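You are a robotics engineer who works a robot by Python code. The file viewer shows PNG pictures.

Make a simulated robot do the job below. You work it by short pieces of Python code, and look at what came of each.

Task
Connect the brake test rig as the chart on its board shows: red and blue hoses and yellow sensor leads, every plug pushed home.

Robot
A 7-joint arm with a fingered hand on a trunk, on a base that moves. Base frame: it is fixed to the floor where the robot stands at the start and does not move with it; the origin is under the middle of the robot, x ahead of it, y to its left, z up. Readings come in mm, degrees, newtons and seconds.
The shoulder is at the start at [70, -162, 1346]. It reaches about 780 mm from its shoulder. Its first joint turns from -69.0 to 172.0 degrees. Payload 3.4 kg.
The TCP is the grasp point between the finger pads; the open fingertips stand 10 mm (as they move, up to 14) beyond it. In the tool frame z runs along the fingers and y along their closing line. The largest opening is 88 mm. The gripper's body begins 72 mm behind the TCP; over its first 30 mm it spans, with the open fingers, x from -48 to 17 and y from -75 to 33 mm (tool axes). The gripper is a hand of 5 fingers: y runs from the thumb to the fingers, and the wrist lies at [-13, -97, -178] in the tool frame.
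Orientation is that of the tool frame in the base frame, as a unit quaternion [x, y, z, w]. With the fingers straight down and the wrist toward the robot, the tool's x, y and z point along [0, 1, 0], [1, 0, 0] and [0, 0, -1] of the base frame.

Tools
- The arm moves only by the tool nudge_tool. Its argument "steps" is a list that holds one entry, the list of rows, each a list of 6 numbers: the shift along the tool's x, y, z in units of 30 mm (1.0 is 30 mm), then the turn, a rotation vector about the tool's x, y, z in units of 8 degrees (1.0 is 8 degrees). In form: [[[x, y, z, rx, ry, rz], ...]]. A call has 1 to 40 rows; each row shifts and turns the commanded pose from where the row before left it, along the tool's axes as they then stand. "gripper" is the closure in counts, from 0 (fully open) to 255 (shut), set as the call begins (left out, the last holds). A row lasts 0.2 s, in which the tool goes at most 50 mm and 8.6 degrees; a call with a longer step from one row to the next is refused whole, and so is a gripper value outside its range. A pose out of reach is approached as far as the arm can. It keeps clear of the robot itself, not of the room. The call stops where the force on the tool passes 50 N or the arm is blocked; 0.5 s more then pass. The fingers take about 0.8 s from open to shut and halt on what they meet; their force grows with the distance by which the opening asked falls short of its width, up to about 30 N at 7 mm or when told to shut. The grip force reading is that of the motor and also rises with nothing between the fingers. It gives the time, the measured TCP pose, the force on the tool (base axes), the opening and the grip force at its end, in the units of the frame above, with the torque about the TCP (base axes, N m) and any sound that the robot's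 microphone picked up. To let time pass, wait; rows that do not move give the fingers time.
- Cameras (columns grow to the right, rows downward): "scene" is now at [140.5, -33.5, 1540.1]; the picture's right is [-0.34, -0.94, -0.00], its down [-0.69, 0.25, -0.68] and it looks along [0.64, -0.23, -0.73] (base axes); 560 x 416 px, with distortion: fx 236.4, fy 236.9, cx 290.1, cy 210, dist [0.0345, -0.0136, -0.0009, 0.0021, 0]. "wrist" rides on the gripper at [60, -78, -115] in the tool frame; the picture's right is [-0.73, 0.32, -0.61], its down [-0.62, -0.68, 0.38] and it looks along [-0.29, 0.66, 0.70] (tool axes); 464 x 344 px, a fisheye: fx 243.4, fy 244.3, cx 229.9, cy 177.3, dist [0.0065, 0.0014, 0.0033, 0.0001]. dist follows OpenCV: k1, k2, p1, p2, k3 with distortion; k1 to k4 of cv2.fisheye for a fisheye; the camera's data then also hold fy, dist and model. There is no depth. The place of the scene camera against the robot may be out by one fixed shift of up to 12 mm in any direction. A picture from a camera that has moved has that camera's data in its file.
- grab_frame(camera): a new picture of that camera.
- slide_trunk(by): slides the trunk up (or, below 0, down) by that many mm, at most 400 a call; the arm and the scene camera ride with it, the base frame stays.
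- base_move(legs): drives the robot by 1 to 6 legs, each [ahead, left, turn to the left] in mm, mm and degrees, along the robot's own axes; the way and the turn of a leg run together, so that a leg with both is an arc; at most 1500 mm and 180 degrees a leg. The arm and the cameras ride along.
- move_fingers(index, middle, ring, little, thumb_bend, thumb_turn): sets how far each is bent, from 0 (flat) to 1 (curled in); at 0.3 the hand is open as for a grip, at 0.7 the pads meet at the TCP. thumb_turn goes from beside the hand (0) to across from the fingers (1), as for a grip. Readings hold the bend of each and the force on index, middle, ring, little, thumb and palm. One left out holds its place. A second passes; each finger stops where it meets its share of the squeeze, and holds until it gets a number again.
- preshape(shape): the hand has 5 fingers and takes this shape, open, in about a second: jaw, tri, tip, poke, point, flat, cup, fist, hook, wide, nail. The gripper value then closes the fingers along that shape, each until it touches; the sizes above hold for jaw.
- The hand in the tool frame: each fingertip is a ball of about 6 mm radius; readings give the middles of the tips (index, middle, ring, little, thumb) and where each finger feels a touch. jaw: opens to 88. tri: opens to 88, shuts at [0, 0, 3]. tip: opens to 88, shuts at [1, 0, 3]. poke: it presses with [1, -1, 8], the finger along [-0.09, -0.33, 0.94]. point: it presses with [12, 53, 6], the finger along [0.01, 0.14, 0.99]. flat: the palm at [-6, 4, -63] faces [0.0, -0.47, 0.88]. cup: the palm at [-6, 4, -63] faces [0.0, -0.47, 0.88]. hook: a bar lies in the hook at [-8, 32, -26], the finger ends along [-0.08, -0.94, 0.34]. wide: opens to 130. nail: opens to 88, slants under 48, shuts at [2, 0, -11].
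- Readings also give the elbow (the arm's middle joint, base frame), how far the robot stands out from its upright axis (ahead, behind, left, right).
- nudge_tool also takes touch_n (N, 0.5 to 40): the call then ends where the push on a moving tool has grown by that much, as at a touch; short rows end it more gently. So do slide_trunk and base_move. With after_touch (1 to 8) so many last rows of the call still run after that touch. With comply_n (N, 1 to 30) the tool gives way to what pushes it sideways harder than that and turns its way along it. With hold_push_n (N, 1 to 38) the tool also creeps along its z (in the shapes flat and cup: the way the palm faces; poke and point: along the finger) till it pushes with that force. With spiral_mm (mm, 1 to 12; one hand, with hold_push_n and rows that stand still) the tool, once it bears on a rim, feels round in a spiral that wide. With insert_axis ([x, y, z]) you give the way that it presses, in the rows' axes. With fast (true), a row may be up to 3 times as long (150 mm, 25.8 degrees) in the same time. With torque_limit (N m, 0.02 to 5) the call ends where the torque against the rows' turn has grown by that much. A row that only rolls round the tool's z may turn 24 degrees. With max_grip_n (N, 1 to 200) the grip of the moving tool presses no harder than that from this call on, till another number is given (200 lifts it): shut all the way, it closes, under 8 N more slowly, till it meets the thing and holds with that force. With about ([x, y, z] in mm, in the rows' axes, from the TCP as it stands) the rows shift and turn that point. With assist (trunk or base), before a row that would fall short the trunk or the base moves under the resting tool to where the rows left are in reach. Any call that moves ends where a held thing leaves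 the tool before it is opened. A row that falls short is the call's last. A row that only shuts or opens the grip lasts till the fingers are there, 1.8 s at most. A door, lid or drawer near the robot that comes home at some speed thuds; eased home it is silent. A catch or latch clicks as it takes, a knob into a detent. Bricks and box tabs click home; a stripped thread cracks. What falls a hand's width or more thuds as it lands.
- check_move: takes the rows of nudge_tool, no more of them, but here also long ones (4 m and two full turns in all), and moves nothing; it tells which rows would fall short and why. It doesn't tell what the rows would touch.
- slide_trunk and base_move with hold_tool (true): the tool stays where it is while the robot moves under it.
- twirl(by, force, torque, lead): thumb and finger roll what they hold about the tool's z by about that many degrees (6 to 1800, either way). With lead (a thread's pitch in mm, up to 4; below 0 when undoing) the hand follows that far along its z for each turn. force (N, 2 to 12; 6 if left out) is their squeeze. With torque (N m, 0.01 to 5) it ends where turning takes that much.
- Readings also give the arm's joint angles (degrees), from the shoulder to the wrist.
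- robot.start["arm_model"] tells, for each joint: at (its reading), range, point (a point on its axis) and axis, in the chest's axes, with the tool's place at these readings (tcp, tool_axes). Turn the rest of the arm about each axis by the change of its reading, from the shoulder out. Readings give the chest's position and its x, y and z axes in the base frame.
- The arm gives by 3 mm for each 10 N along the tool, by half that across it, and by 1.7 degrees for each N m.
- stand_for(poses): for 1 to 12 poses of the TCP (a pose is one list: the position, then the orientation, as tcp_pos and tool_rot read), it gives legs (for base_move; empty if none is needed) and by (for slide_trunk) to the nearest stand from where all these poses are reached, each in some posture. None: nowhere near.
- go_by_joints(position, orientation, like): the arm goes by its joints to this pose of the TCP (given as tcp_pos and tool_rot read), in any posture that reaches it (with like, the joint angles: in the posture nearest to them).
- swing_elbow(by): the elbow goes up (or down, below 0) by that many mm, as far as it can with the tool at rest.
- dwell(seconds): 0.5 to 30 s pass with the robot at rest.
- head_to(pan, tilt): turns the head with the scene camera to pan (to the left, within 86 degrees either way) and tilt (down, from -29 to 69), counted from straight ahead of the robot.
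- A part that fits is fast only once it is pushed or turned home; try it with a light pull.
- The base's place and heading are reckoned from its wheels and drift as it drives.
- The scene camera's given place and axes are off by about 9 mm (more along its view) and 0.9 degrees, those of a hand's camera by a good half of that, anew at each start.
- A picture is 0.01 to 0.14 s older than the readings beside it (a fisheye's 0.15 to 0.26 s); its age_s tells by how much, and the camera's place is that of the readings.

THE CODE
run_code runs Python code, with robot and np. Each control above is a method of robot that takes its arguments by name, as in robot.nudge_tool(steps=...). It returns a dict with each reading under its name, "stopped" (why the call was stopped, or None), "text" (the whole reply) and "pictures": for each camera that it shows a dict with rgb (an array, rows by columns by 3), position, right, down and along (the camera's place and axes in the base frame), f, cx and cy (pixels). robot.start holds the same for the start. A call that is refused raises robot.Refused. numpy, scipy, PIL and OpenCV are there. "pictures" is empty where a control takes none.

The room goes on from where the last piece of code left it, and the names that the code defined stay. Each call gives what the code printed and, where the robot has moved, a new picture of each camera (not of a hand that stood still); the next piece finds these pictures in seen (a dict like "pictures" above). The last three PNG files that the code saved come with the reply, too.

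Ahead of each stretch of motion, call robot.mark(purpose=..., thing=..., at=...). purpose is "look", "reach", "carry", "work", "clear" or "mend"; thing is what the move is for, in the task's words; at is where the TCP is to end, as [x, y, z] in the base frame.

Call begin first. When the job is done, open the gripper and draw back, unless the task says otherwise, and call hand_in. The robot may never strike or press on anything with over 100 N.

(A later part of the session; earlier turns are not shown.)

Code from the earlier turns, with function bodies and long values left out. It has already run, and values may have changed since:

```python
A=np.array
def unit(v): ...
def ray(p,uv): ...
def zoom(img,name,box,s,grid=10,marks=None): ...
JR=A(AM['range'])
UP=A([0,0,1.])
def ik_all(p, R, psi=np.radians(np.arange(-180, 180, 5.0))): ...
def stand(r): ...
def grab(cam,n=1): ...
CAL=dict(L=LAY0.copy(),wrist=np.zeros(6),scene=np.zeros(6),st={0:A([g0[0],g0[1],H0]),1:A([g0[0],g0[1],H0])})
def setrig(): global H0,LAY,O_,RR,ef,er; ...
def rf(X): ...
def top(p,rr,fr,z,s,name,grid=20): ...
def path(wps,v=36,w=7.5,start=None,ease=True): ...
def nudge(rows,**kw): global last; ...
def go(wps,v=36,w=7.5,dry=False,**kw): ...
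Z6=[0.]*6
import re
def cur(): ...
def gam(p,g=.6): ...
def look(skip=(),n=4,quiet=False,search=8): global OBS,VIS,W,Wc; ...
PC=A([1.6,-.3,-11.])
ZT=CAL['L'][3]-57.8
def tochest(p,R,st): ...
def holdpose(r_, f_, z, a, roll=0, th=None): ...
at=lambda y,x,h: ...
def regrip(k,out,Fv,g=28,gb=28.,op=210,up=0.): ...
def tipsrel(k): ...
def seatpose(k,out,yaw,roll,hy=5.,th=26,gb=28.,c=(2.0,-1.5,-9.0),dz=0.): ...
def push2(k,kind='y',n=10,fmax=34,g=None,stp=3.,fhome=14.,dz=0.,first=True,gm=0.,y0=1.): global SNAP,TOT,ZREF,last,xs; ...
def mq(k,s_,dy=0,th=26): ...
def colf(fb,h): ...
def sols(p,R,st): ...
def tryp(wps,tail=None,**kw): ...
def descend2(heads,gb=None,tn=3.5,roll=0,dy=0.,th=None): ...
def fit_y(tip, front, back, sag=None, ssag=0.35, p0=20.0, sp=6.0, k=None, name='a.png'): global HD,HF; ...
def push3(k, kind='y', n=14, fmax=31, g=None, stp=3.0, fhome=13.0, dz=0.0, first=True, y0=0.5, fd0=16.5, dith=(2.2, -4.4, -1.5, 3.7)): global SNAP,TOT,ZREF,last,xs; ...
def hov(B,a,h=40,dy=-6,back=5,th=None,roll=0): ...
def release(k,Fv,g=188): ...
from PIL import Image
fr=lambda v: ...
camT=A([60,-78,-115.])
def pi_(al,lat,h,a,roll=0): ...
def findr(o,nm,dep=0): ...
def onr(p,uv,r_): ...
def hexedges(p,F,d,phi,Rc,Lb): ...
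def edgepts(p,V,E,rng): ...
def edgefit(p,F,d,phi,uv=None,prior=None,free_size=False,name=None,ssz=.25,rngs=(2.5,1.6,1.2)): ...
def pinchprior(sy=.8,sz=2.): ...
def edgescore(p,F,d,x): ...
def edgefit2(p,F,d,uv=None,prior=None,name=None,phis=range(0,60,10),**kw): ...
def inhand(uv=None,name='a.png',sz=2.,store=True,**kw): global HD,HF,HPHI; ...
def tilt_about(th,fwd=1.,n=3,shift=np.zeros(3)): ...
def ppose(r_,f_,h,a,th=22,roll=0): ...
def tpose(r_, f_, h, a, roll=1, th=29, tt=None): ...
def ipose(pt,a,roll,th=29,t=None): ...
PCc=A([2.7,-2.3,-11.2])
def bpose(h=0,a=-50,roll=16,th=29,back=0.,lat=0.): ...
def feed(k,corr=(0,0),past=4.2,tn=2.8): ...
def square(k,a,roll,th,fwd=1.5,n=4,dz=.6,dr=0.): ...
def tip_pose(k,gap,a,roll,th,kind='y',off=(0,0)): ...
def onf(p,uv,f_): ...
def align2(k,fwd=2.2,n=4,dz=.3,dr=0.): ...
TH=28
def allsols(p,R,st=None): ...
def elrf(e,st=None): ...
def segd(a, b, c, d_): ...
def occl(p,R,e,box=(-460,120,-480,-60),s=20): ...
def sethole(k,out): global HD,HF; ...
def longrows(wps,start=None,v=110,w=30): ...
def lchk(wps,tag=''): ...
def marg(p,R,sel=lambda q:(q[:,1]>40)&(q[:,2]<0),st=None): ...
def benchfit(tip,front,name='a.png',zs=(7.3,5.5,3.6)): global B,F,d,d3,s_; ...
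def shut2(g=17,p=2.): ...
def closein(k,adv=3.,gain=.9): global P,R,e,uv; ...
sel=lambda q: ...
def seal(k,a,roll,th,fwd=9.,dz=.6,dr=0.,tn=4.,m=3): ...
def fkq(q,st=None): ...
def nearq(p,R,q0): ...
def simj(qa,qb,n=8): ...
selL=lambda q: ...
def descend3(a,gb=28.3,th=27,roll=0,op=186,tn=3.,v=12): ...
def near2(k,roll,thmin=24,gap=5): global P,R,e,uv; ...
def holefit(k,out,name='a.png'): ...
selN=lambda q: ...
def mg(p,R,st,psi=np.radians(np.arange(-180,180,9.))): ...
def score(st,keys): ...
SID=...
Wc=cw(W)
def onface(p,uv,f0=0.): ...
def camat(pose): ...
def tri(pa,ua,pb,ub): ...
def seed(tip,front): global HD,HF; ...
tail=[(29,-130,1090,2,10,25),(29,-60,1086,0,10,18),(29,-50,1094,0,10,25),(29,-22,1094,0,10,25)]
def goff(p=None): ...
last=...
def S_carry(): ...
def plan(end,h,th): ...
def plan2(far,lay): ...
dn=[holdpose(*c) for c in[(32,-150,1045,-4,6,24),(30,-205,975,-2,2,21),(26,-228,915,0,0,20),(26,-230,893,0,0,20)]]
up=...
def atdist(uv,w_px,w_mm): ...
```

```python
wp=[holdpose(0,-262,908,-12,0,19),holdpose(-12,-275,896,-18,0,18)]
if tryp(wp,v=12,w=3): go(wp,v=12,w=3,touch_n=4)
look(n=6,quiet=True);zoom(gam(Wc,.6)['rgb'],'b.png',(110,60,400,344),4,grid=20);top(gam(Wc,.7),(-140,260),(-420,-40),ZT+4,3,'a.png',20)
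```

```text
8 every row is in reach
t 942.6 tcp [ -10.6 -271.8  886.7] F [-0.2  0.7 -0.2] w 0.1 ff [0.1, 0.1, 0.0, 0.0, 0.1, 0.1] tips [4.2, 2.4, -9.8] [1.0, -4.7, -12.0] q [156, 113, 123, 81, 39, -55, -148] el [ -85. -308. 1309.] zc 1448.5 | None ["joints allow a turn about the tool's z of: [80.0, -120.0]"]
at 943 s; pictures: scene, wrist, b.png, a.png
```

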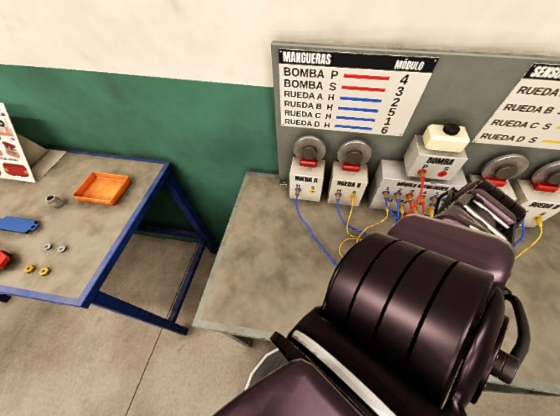

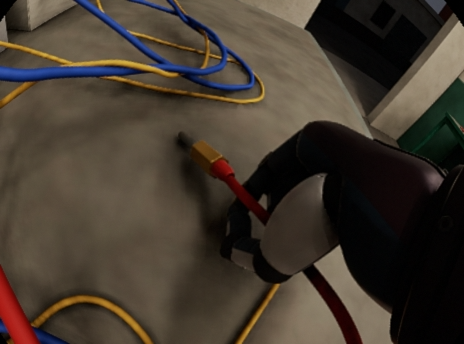

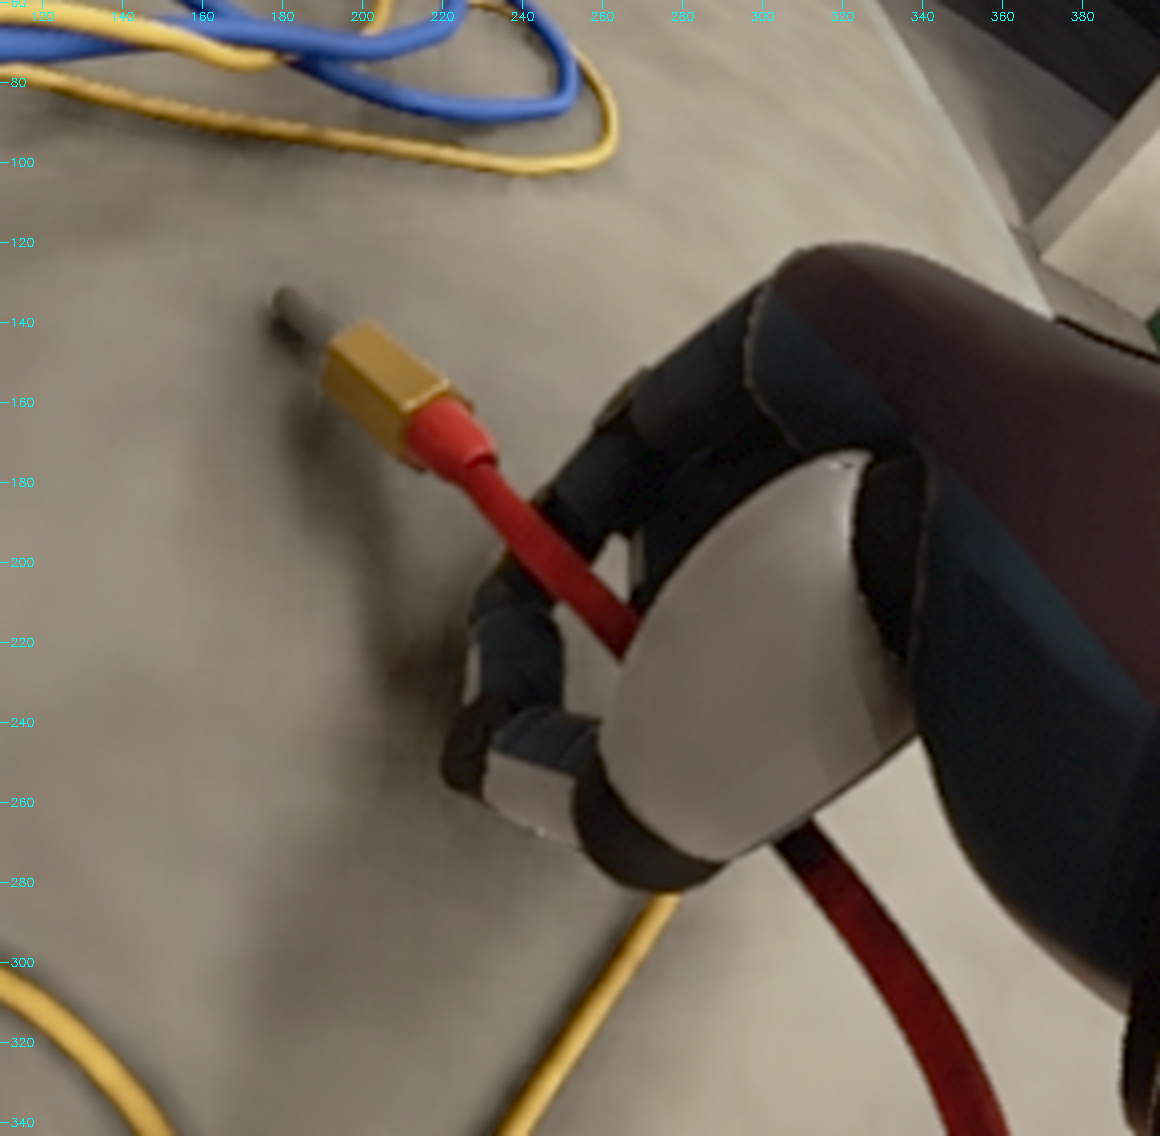

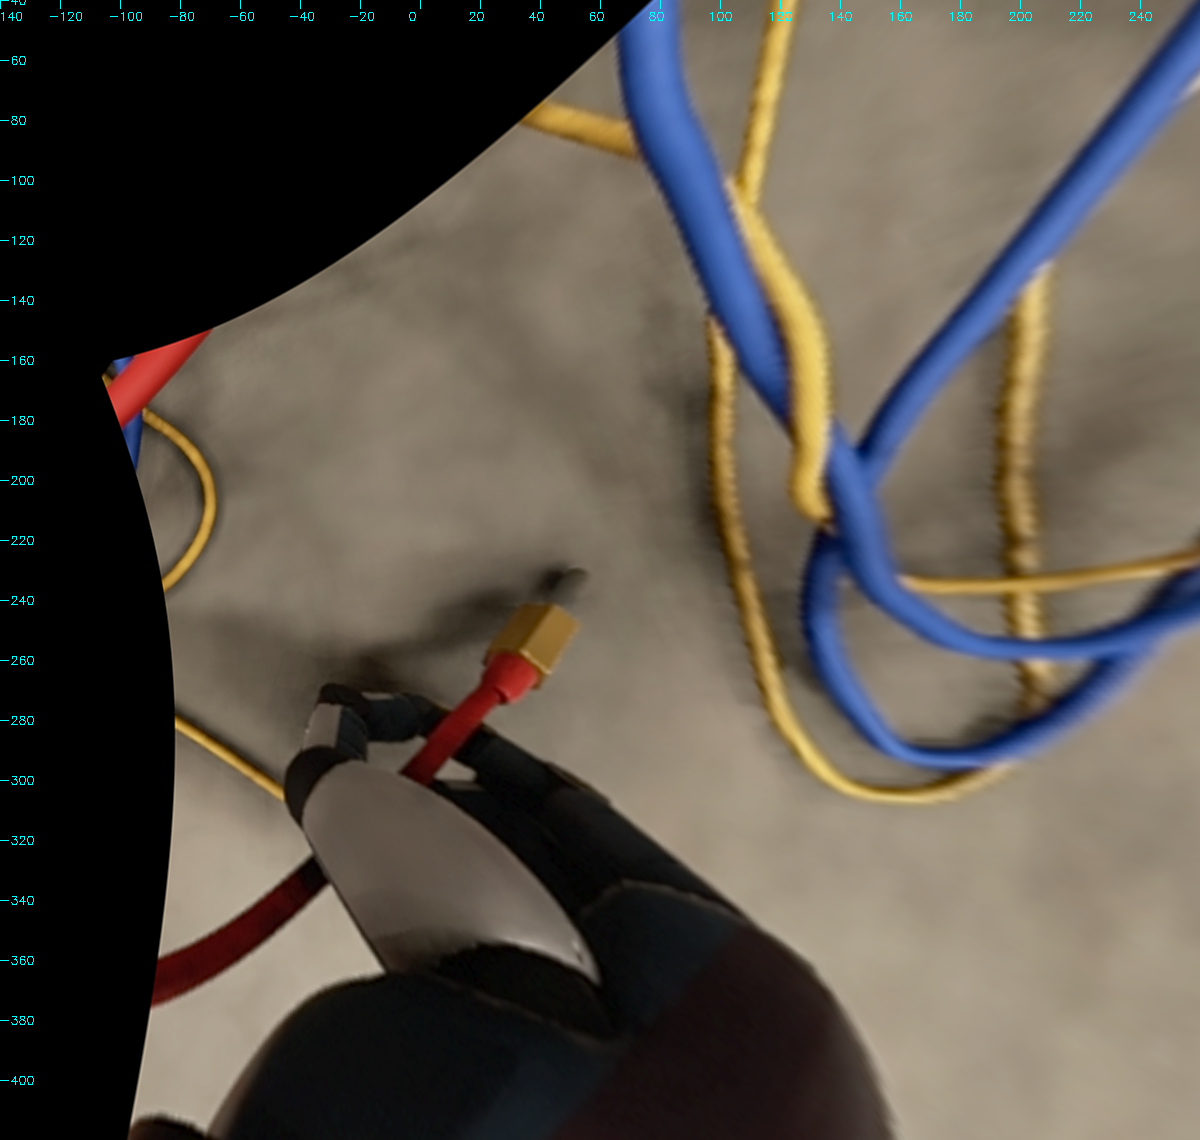

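```python
nudge([Z6]*3,gripper=160)
look(n=6,quiet=True);zoom(gam(Wc,.6)['rgb'],'b.png',(110,60,400,344),4,grid=20)
```

```text
t 944.0 tcp [ -10.5 -271.6  886.7] F [ 0.5 -1.  -0.1] w 32.6 ff [0.0, 0.0, 0.0, 0.1, 0.0, 0.1] tips [1.5, 22.0, -8.6] [1.2, -23.0, -12.0] q [156, 113, 123, 81, 39, -55, -148] el [ -82. -309. 1313.] zc 1448.5 | None ['mean force: [-0.3, -0.22, -0.26]', "joints allow a turn about the tool's z of: [80.0, -120.0]"]
at 944 s; pictures: scene, wrist, b.png
```

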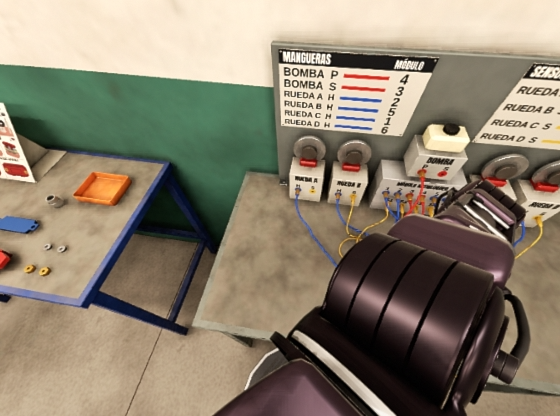

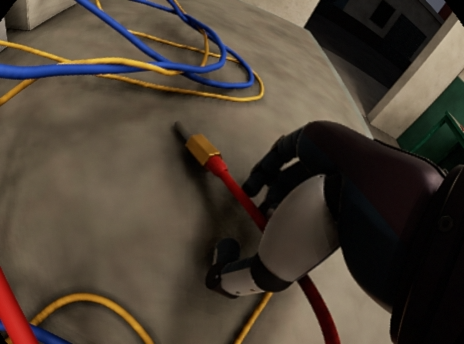

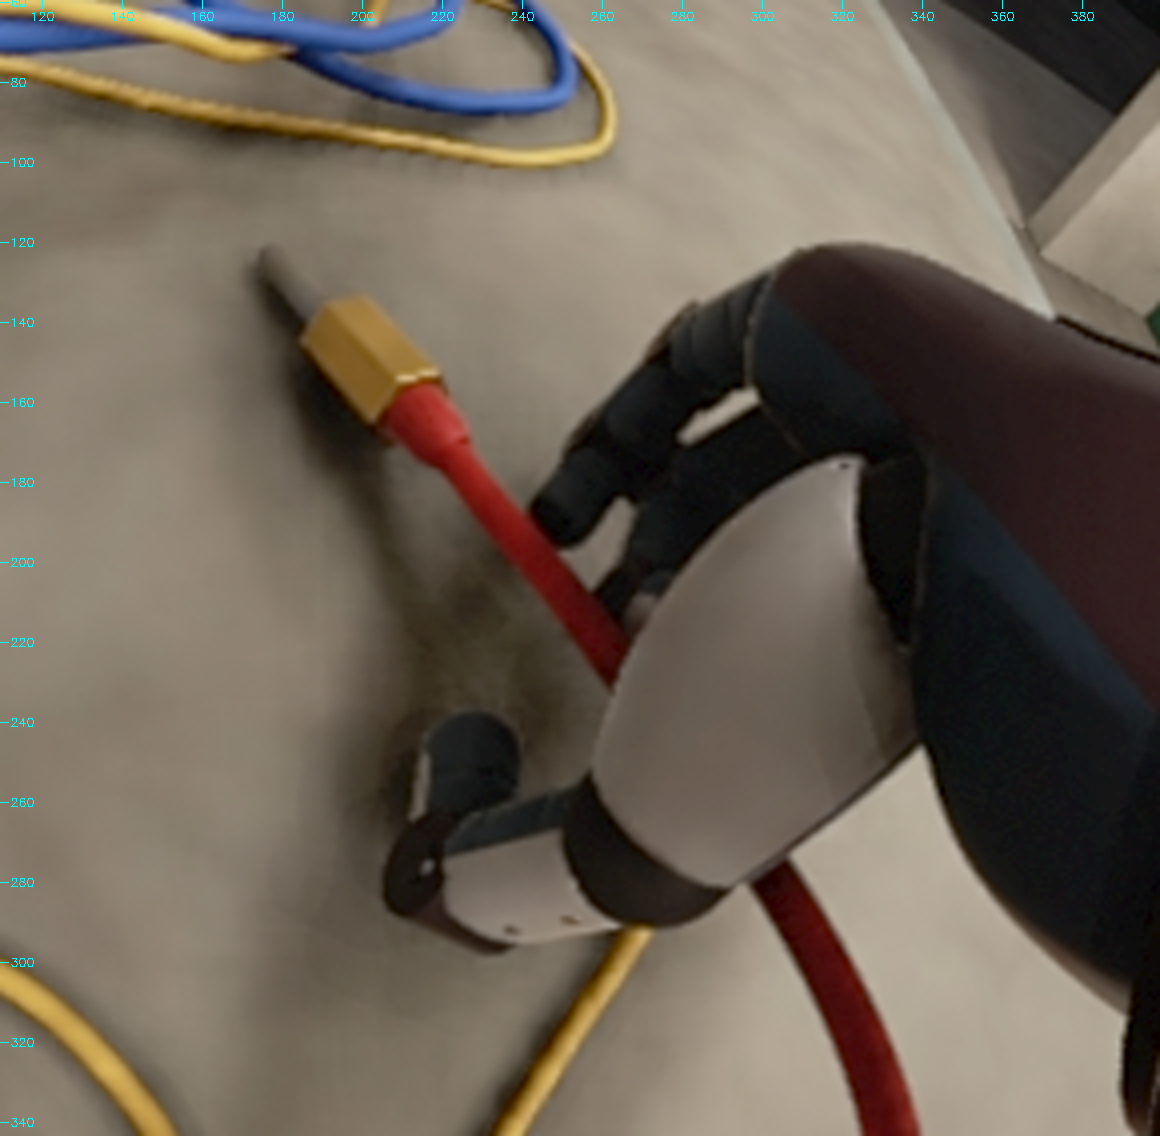

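```python
P,R=cur();wp=[(P+UP*14+R[:,1]*8,R),holdpose(18,-275,945,-42,0,24)]
robot.mark(purpose='reach',thing='red plug, by its boot',at=wp[-1][0].tolist())
if tryp(wp,v=12,w=4): go(wp,v=12,w=4)
look(n=8,quiet=True);zoom(gam(Wc,.6)['rgb'],'b.png',(110,60,400,344),4,grid=20);top(gam(Wc,.7),(-140,260),(-420,-40),ZT+4,3,'a.png',20)
```

```text
9 every row is in reach
t 946.4 tcp [  19.6 -273.3  934. ] F [-0.2 -0.3  0.3] w 32.7 ff [0.1, 0.0, 0.0, 0.0, 0.1, 0.0] tips [1.5, 22.0, -8.6] [1.2, -23.0, -12.0] q [153, 104, 125, 85, 60, -52, -139] el [ -83. -289. 1354.] zc 1448.5 | None ["joints allow a turn about the tool's z of: [70.0, -90.0]"]
at 946 s; pictures: scene, wrist, b.png, a.png
```

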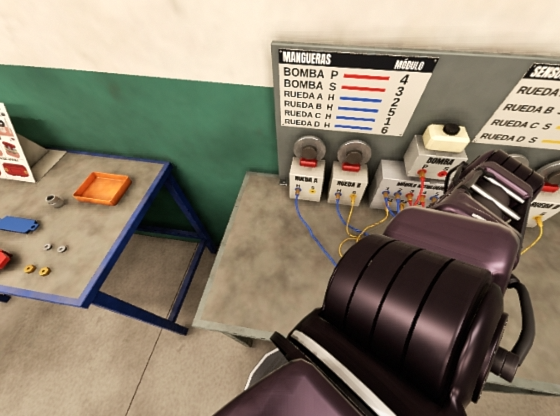

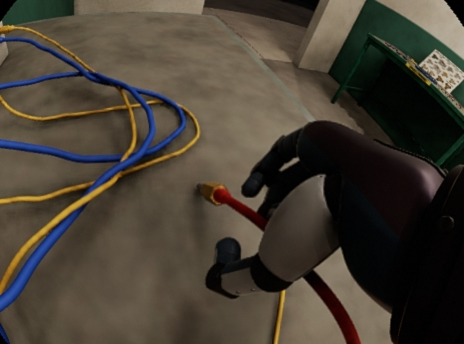

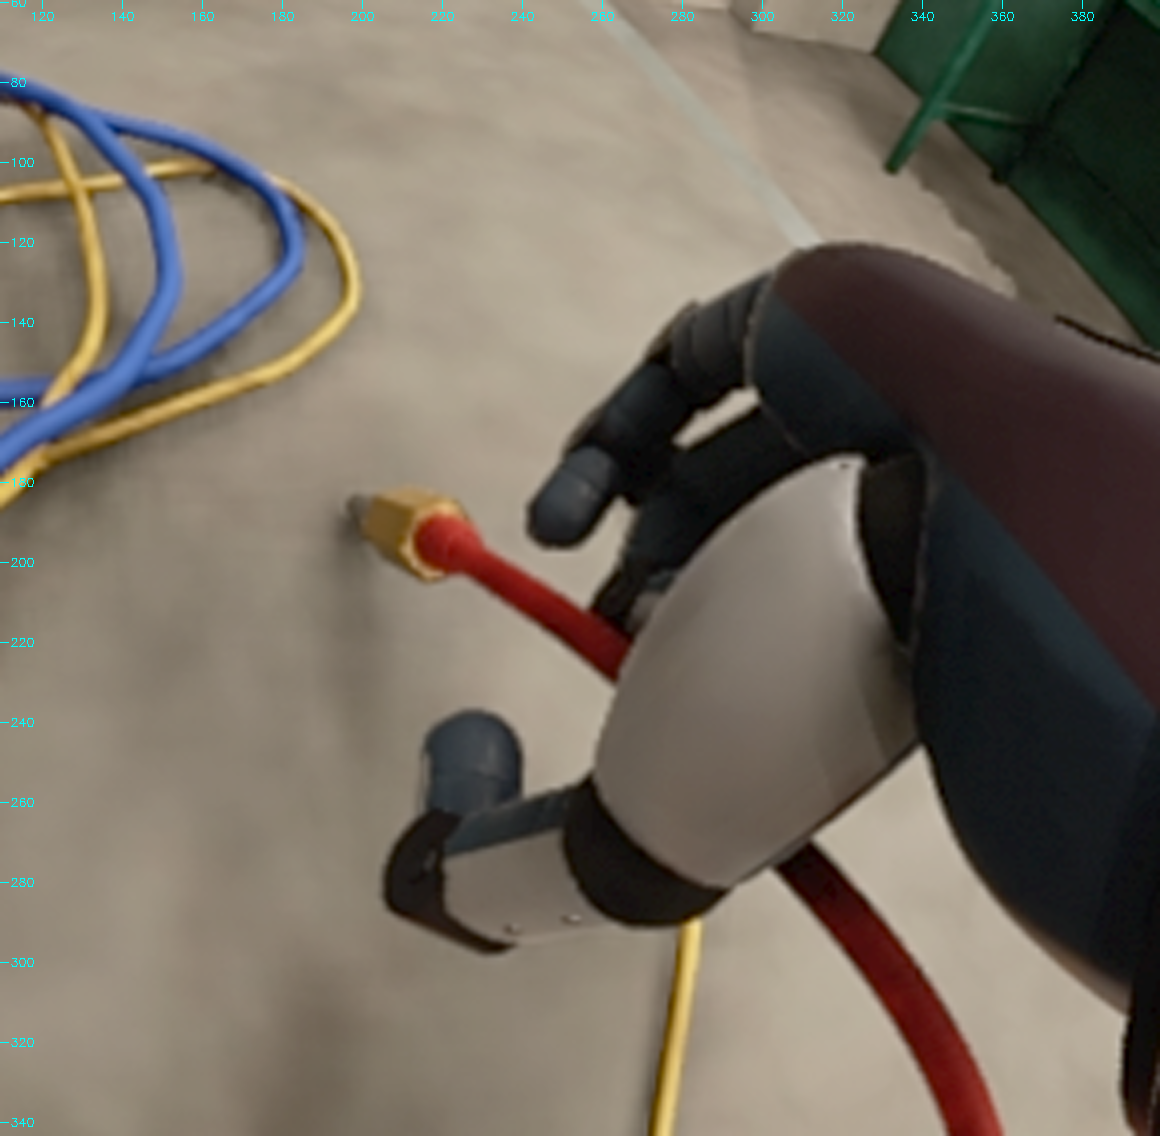

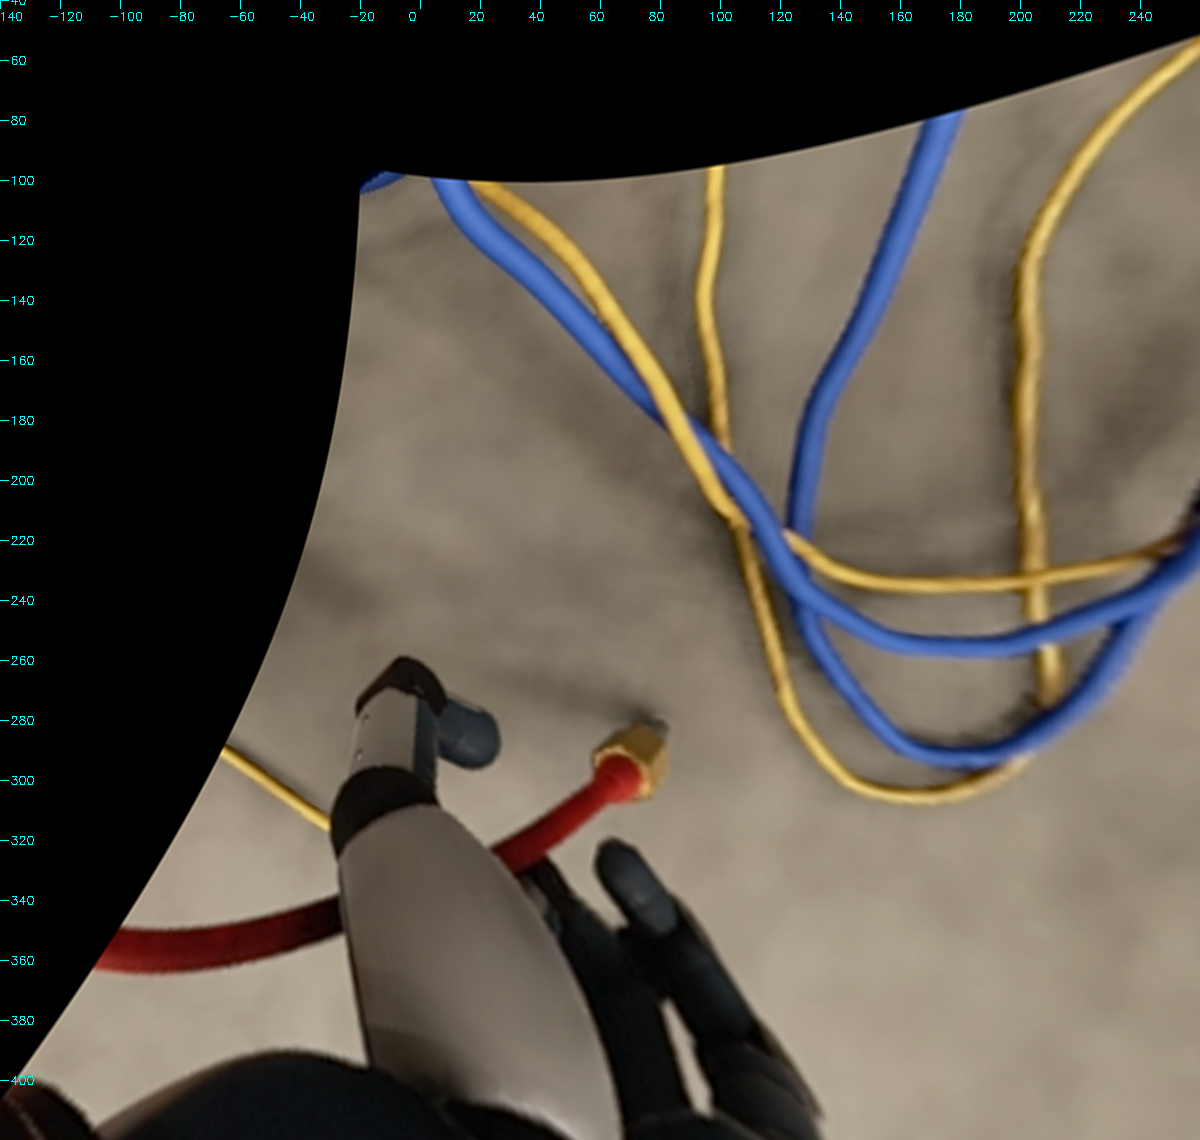

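```python
rgb=Wc['rgb'].astype(float);red=rgb[...,0]/(rgb[...,1]+rgb[...,2]+8)
from scipy.ndimage import map_coordinates
P,R=cur()
def width(uv,dirn):
    n=A([-dirn[1],dirn[0]],float);n/=np.linalg.norm(n);t=np.arange(-14,14.01,.1);pts=A(uv)[None]+t[:,None]*n;v=map_coordinates(red,[pts[:,1],pts[:,0]],order=1);th=(np.percentile(v,85)+np.percentile(v,8))/2;m=v>th;return m.sum()*.1,A(uv)+n*t[m].mean()
for uv,dn_ in(((235,203),(3,2)),((248,212),(3,2)),((260,221),(3,2)),((313,280),(1,1)),((330,300),(2,3)),((345,325),(1,2)),((352,340),(1,2.5))):
    w_,c_=width(uv,dn_);x=atdist(c_,w_,7);print(uv,round(w_,1),'tool',R.T@(x-P),'rig',rf(x))
print(last['fingertips'])
zoom(gam(Wc,.4)['rgb'],'b.png',(220,150,340,300),7,grid=20)
```

```text
(235, 203) 6.6 tool [-35.8  72.1  73.6] rig [  70.9 -324.8  852.3]
(248, 212) 7.8 tool [-34.2  46.6  39.6] rig [  43.8 -316.8  884.1]
(260, 221) 9.9 tool [-23.8  17.7   3. ] rig [  18.8 -301.3  921.7]
(313, 280) 10.0 tool [-65.8 -10.8 -18.7] rig [ -34.  -317.1  924.7]
(330, 300) 11.2 tool [-62.6 -28.3 -36.5] rig [ -49.8 -308.5  942.2]
(345, 325) 11.4 tool [-69.4 -42.3 -45.3] rig [ -66.8 -306.4  947.5]
(352, 340) 11.5 tool [-72.1 -50.9 -49.4] rig [ -75.9 -303.6  950.1]
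[[1.5, 22.0, -8.6], [-7.2, -2.6, -39.3], [-21.1, -6.5, -45.8], [-29.8, -6.5, -52.4], [1.2, -23.0, -12.0]]
at 946 s; pictures: b.png
```

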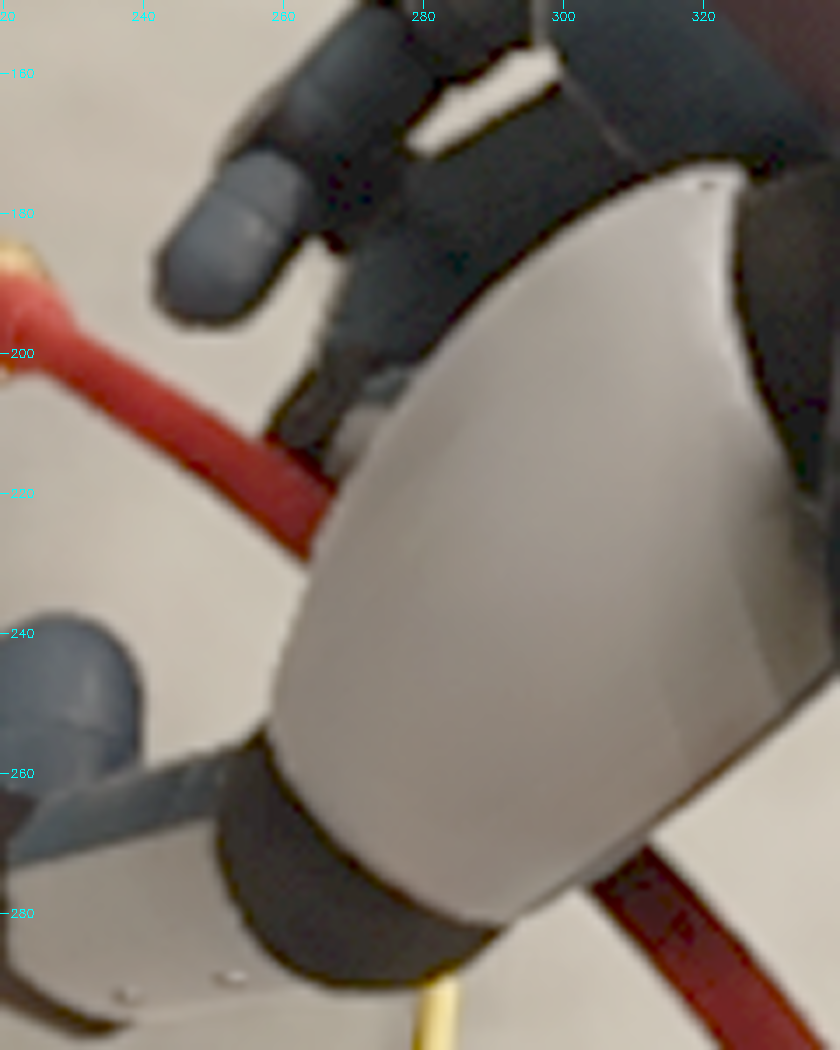

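```python
wp=[holdpose(40,-296,932,-42,-14,22),holdpose(66,-322,938,-42,-22,20)]
robot.mark(purpose='mend',thing='red hose: let it slide off the fingers',at=wp[-1][0].tolist())
if tryp(wp,v=14,w=4): go(wp,v=14,w=4)
look(n=8,quiet=True);zoom(gam(Wc,.6)['rgb'],'b.png',(110,60,400,344),4,grid=20);top(gam(Wc,.7),(-140,260),(-460,-80),ZT+4,3,'a.png',20)
```

```text
8 every row is in reach
t 948.4 tcp [  69.7 -323.3  928.5] F [-0.2 -0.1  0.4] w 32.7 ff [0.0, 0.1, 0.0, 0.1, 0.0, 0.1] tips [1.5, 22.0, -8.6] [1.2, -23.0, -12.0] q [157, 115, 124, 69, 68, -70, -160] el [ -84. -315. 1304.] zc 1449.5 | None ["joints allow a turn about the tool's z of: [110.0, -60.0]"]
at 948 s; pictures: scene, wrist, b.png, a.png
```

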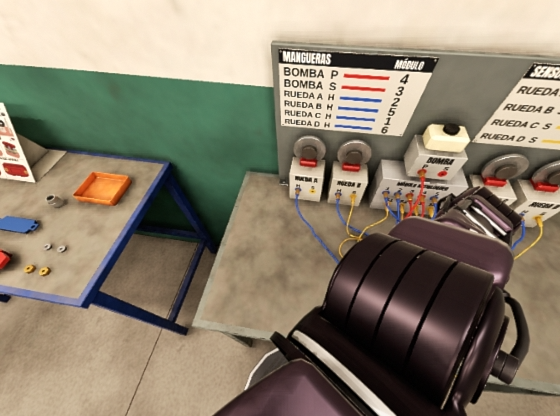

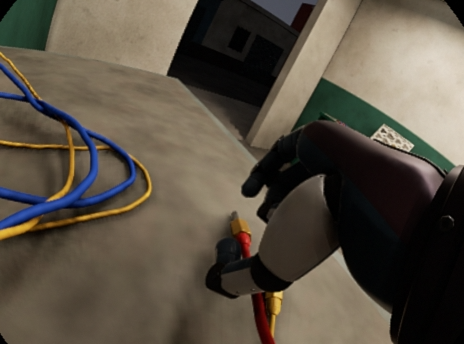

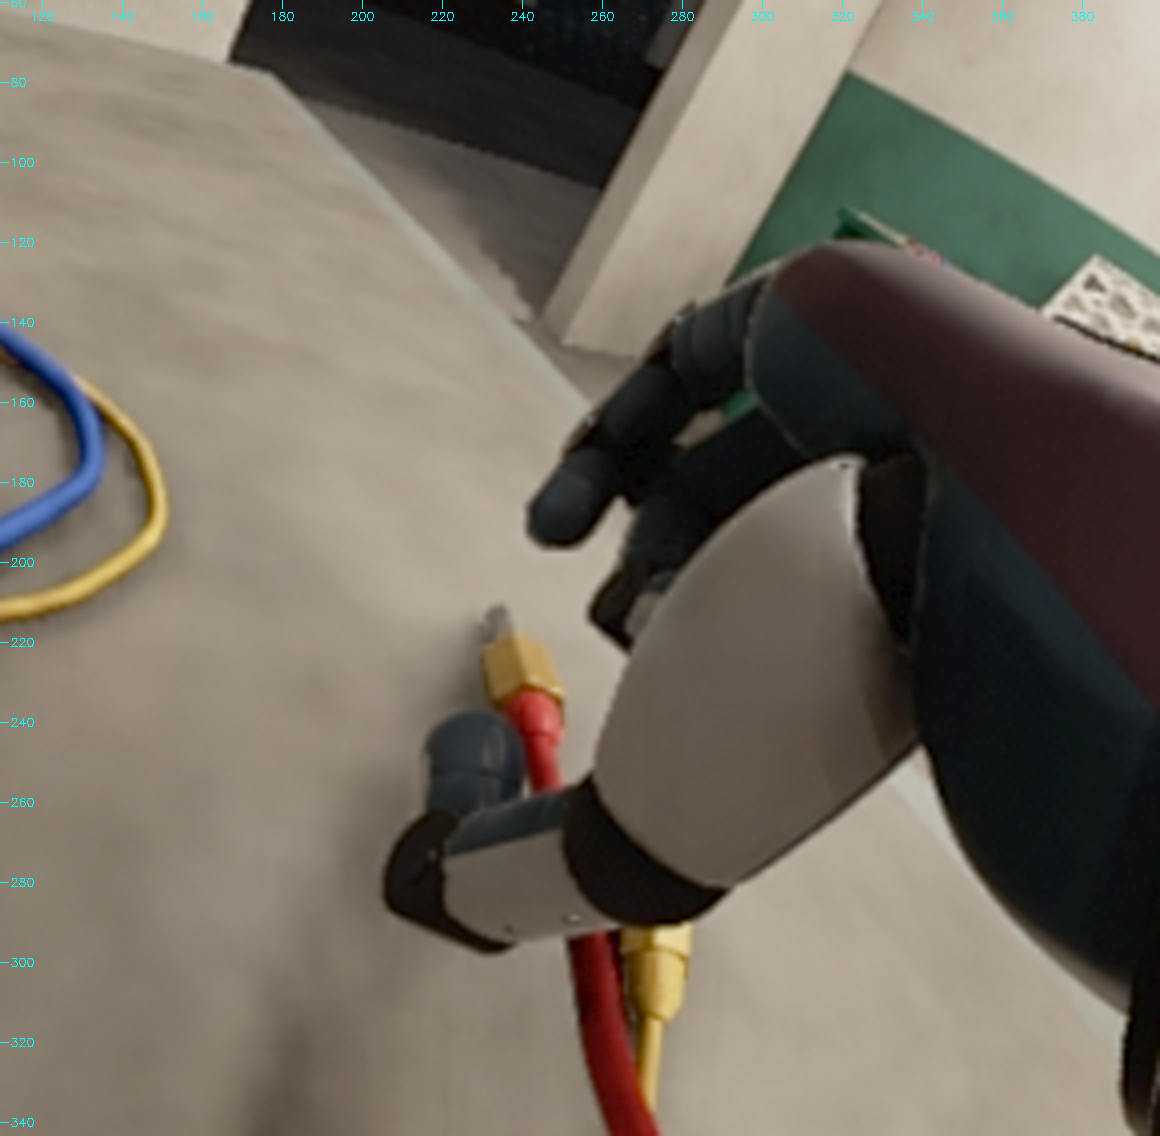

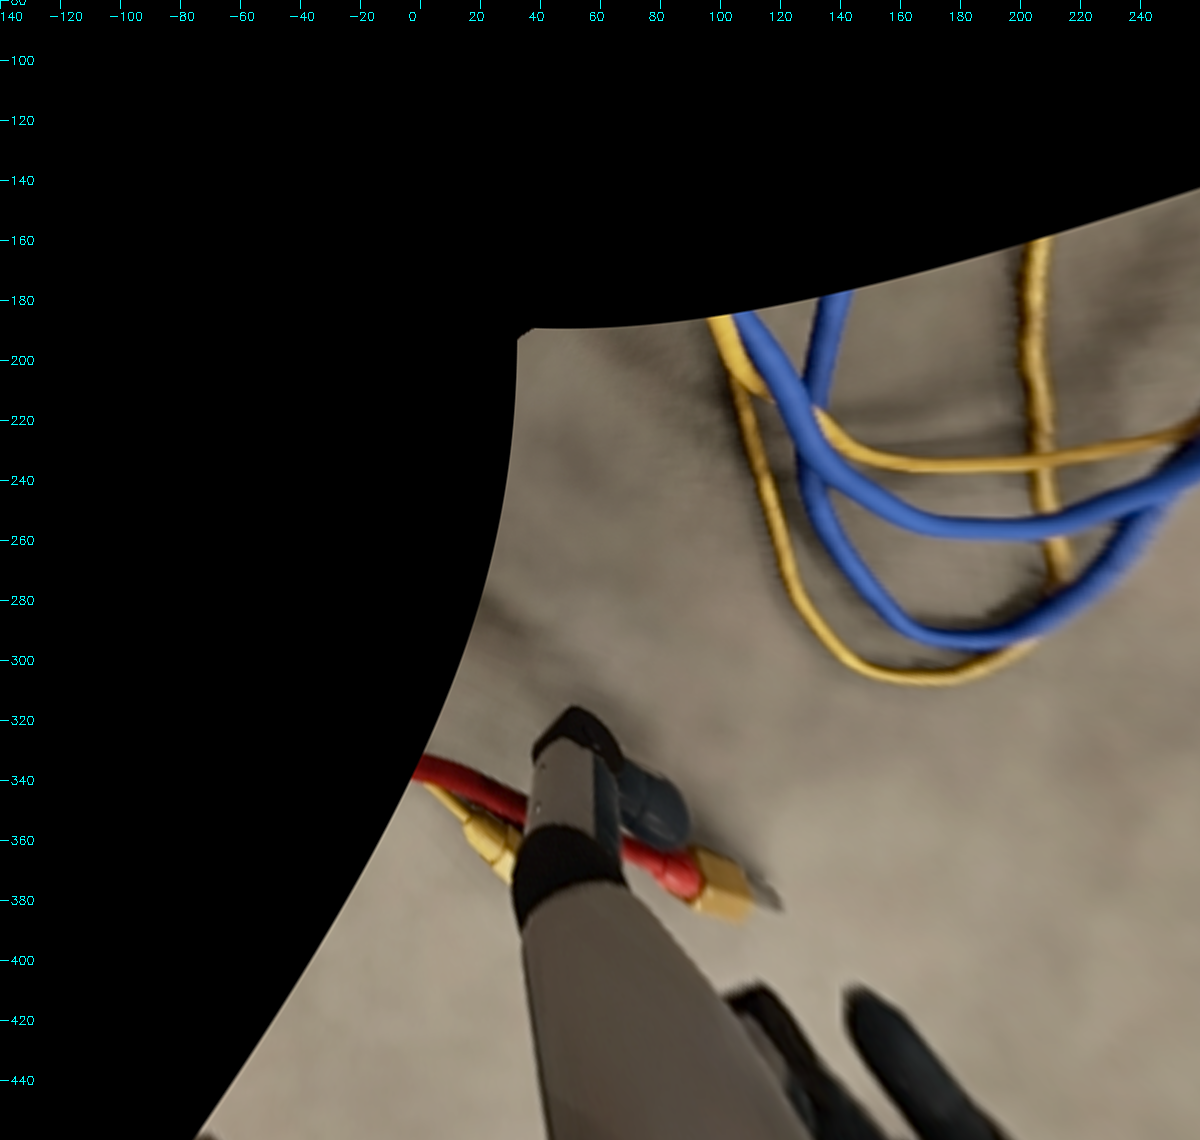

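```python
PS=np.radians(np.arange(-180,180,4.))
def dp(poses,st,q0=None,step=32):
    lo=JR[:,0].copy();lo[3]=12;prev=None;hist=[]
    for p_,R_ in poses:
        q,el=ik_all(*tochest(p_,R_,st),psi=PS)
        if len(q):
            ok=(el[:,2]+st[3]>1080)&((el[:,1]<-110)|(el[:,0]>230));q=q[ok]
        if not len(q): return -1,len(hist)
        m=(np.minimum(q-lo,JR[:,1]-q)*[1,1.5,1,1,1,1.3,1]).min(1)
        if prev is None:
            val=m if q0 is None else np.where(np.abs(q-q0).max(1)<step,99,-1);bp=None
        else:
            Dm=np.abs(q[:,None]-prev[0][None]).max(2);c=np.where(Dm<step,prev[1][None]-Dm*1e-3,-1);bp=c.argmax(1);val=np.minimum(m,c.max(1))
        if val.max()<0: return -1,len(hist)
        prev=(q,val);hist.append((q,bp))
    i=prev[1].argmax();best=prev[1][i];qs=[]
    for q,bp in hist[::-1]:
        qs.append(q[i]);i=bp[i] if bp is not None else 0
    return best,A(qs[::-1])
def dens(wps,v=45,w=12): return [wps[0]]+path(wps[1:],v=v*.9,w=8,start=wps[0],ease=False)
PR=[holdpose(*c) for c in[(70,-358,930,-108,0,20),(80,-362,893,-108,0,15),(85,-350,930,-95,0,26),(85,-280,1000,-55,3,32),(55,-180,1070,-15,7,32),(29,-90,1085,0,10,25),(29,-55,1086,0,10,17),(29,-22,1094,0,10,25)]]
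PY=[holdpose(*c) for c in[(15,-347,930,-130,0,27),(21,-352,887,-130,0,27),(10,-345,930,-115,0,28),(-80,-310,965,-60,5,28),(-220,-260,975,-10,12,28),(-330,-150,960,5,22,28),(-353,-60,940,0,28,27),(-353,-20,940,0,28,27)]]
DR,DY=dens(PR),dens(PY);print(len(DR),len(DY));st=stand(last);q0=A(eval(re.search(r'joint angles: (\[.*\])',last['text']).group(1)))
app=dens([cur(),PR[0]])
for zc in(1448,1410,1380,1350,1320):
    s2=st[:3]+(zc,);a,qa=dp(DR,s2);b,qb=dp(DY,s2);print(zc,'R',int(a),qa[[0,-1]].round().astype(int).tolist() if a>=0 else qa,'Y',int(b),qb[[0,-1]].round().astype(int).tolist() if b>=0 else qb)
```

```text
19 25
1448 R -1 1 Y -1 1
1410 R -1 7 Y 5 [[2, 75, -111, 57, 0, 59, 15], [64, 60, -123, 63, -113, 40, 13]]
1380 R 18 [[-17, 83, -92, 69, -12, 45, -3], [44, 110, -103, 76, -106, 35, -32]] Y -1 11
1350 R 17 [[-19, 88, -92, 76, -10, 44, -5], [41, 114, -98, 79, -104, 38, -36]] Y -1 3
1320 R 11 [[127, 86, 117, 82, -3, 43, -12], [76, 48, 102, 80, -68, -54, 23]] Y -1 22
at 948 s; pictures: none, as the robot has not moved
```

```python
def pp(ws):
    for p_,R_ in ws:
        hx=R_[:,0]
        print(rf(p_).round(), 'z',(RR.T@R_[:,2]).round(2),'x',(RR.T@R_[:,0]).round(2),'y',(RR.T@R_[:,1]).round(2))
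print('PR');pp(PR);print('PY');pp(PY);print(len(DR),len(DY));print(tail)
print(JR, PC, PCc, camT, TH, SID, CAL['st'])
S=grab('scene',2);Image.fromarray(S['rgb']).resize((1120,832),Image.LANCZOS).save('a.png')
W=grab('wrist',2);Image.fromarray(W['rgb']).resize((928,688),Image.LANCZOS).save('b.png')
```

```text
PR
[  72. -359.  919.] z [ 0.3 -0.1 -0.9] x [ 0.9 -0.3  0.3] y [-0.3 -0.9  0. ]
[  81. -363.  882.] z [ 0.2 -0.1 -1. ] x [ 0.9 -0.3  0.3] y [-0.3 -0.9 -0. ]
[  88. -351.  919.] z [ 0.4 -0.  -0.9] x [ 0.9 -0.1  0.4] y [-0.1 -1.   0. ]
[  89. -277.  990.] z [ 0.4  0.3 -0.8] x [0.7 0.5 0.5] y [ 0.6 -0.8 -0.1]
[  55. -175. 1060.] z [ 0.   0.5 -0.8] x [0.3 0.8 0.5] y [ 1.  -0.3 -0.1]
[  27.  -87. 1074.] z [-0.2  0.4 -0.9] x [0.1 0.9 0.4] y [ 1.   0.  -0.2]
[  27.  -53. 1075.] z [-0.2  0.3 -0.9] x [0.1 1.  0.3] y [ 1.   0.  -0.2]
[  27.  -19. 1083.] z [-0.2  0.4 -0.9] x [0.1 0.9 0.4] y [ 1.   0.  -0.2]
PY
[  18. -350.  919.] z [ 0.3 -0.3 -0.9] x [ 0.7 -0.6  0.5] y [-0.6 -0.8  0. ]
[  24. -355.  876.] z [ 0.3 -0.3 -0.9] x [ 0.7 -0.6  0.5] y [-0.6 -0.8  0. ]
[  13. -347.  920.] z [ 0.4 -0.2 -0.9] x [ 0.8 -0.4  0.5] y [-0.4 -0.9  0. ]
[ -77. -308.  955.] z [ 0.4  0.3 -0.9] x [0.8 0.4 0.5] y [ 0.5 -0.9 -0.1]
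[-221. -256.  965.] z [-0.1  0.5 -0.9] x [0.2 0.8 0.5] y [ 1.  -0.2 -0.2]
[-334. -147.  950.] z [-0.4  0.4 -0.8] x [0.1 0.9 0.4] y [ 0.9  0.1 -0.4]
[-358.  -56.  931.] z [-0.4  0.5 -0.8] x [0.2 0.9 0.4] y [ 0.9  0.  -0.5]
[-358.  -16.  931.] z [-0.4  0.5 -0.8] x [0.2 0.9 0.4] y [ 0.9  0.  -0.5]
19 25
[(29, -130, 1090, 2, 10, 25), (29, -60, 1086, 0, 10, 18), (29, -50, 1094, 0, 10, 25), (29, -22, 1094, 0, 10, 25)]
[[ -66.  170.]
 [ -23.  147.]
 [-147.  147.]
 [   2.  144.]
 [-164.  164.]
 [ -81.   81.]
 [-172.  172.]] [  1.6  -0.3 -11. ] [  2.7  -2.3 -11.2] [  60.  -78. -115.] 28 4 {0: array([ 883.5, -277.6,  -21.1]), 1: array([ 887. , -282.4,  -21.4]), 2: array([ 885.4, -284.1,  -21.6]), 3: array([ 885.1, -281.9,  -21.6]), 4: array([ 887.8, -280.6,  -21.4])}
at 948 s; pictures: a.png, b.png
```

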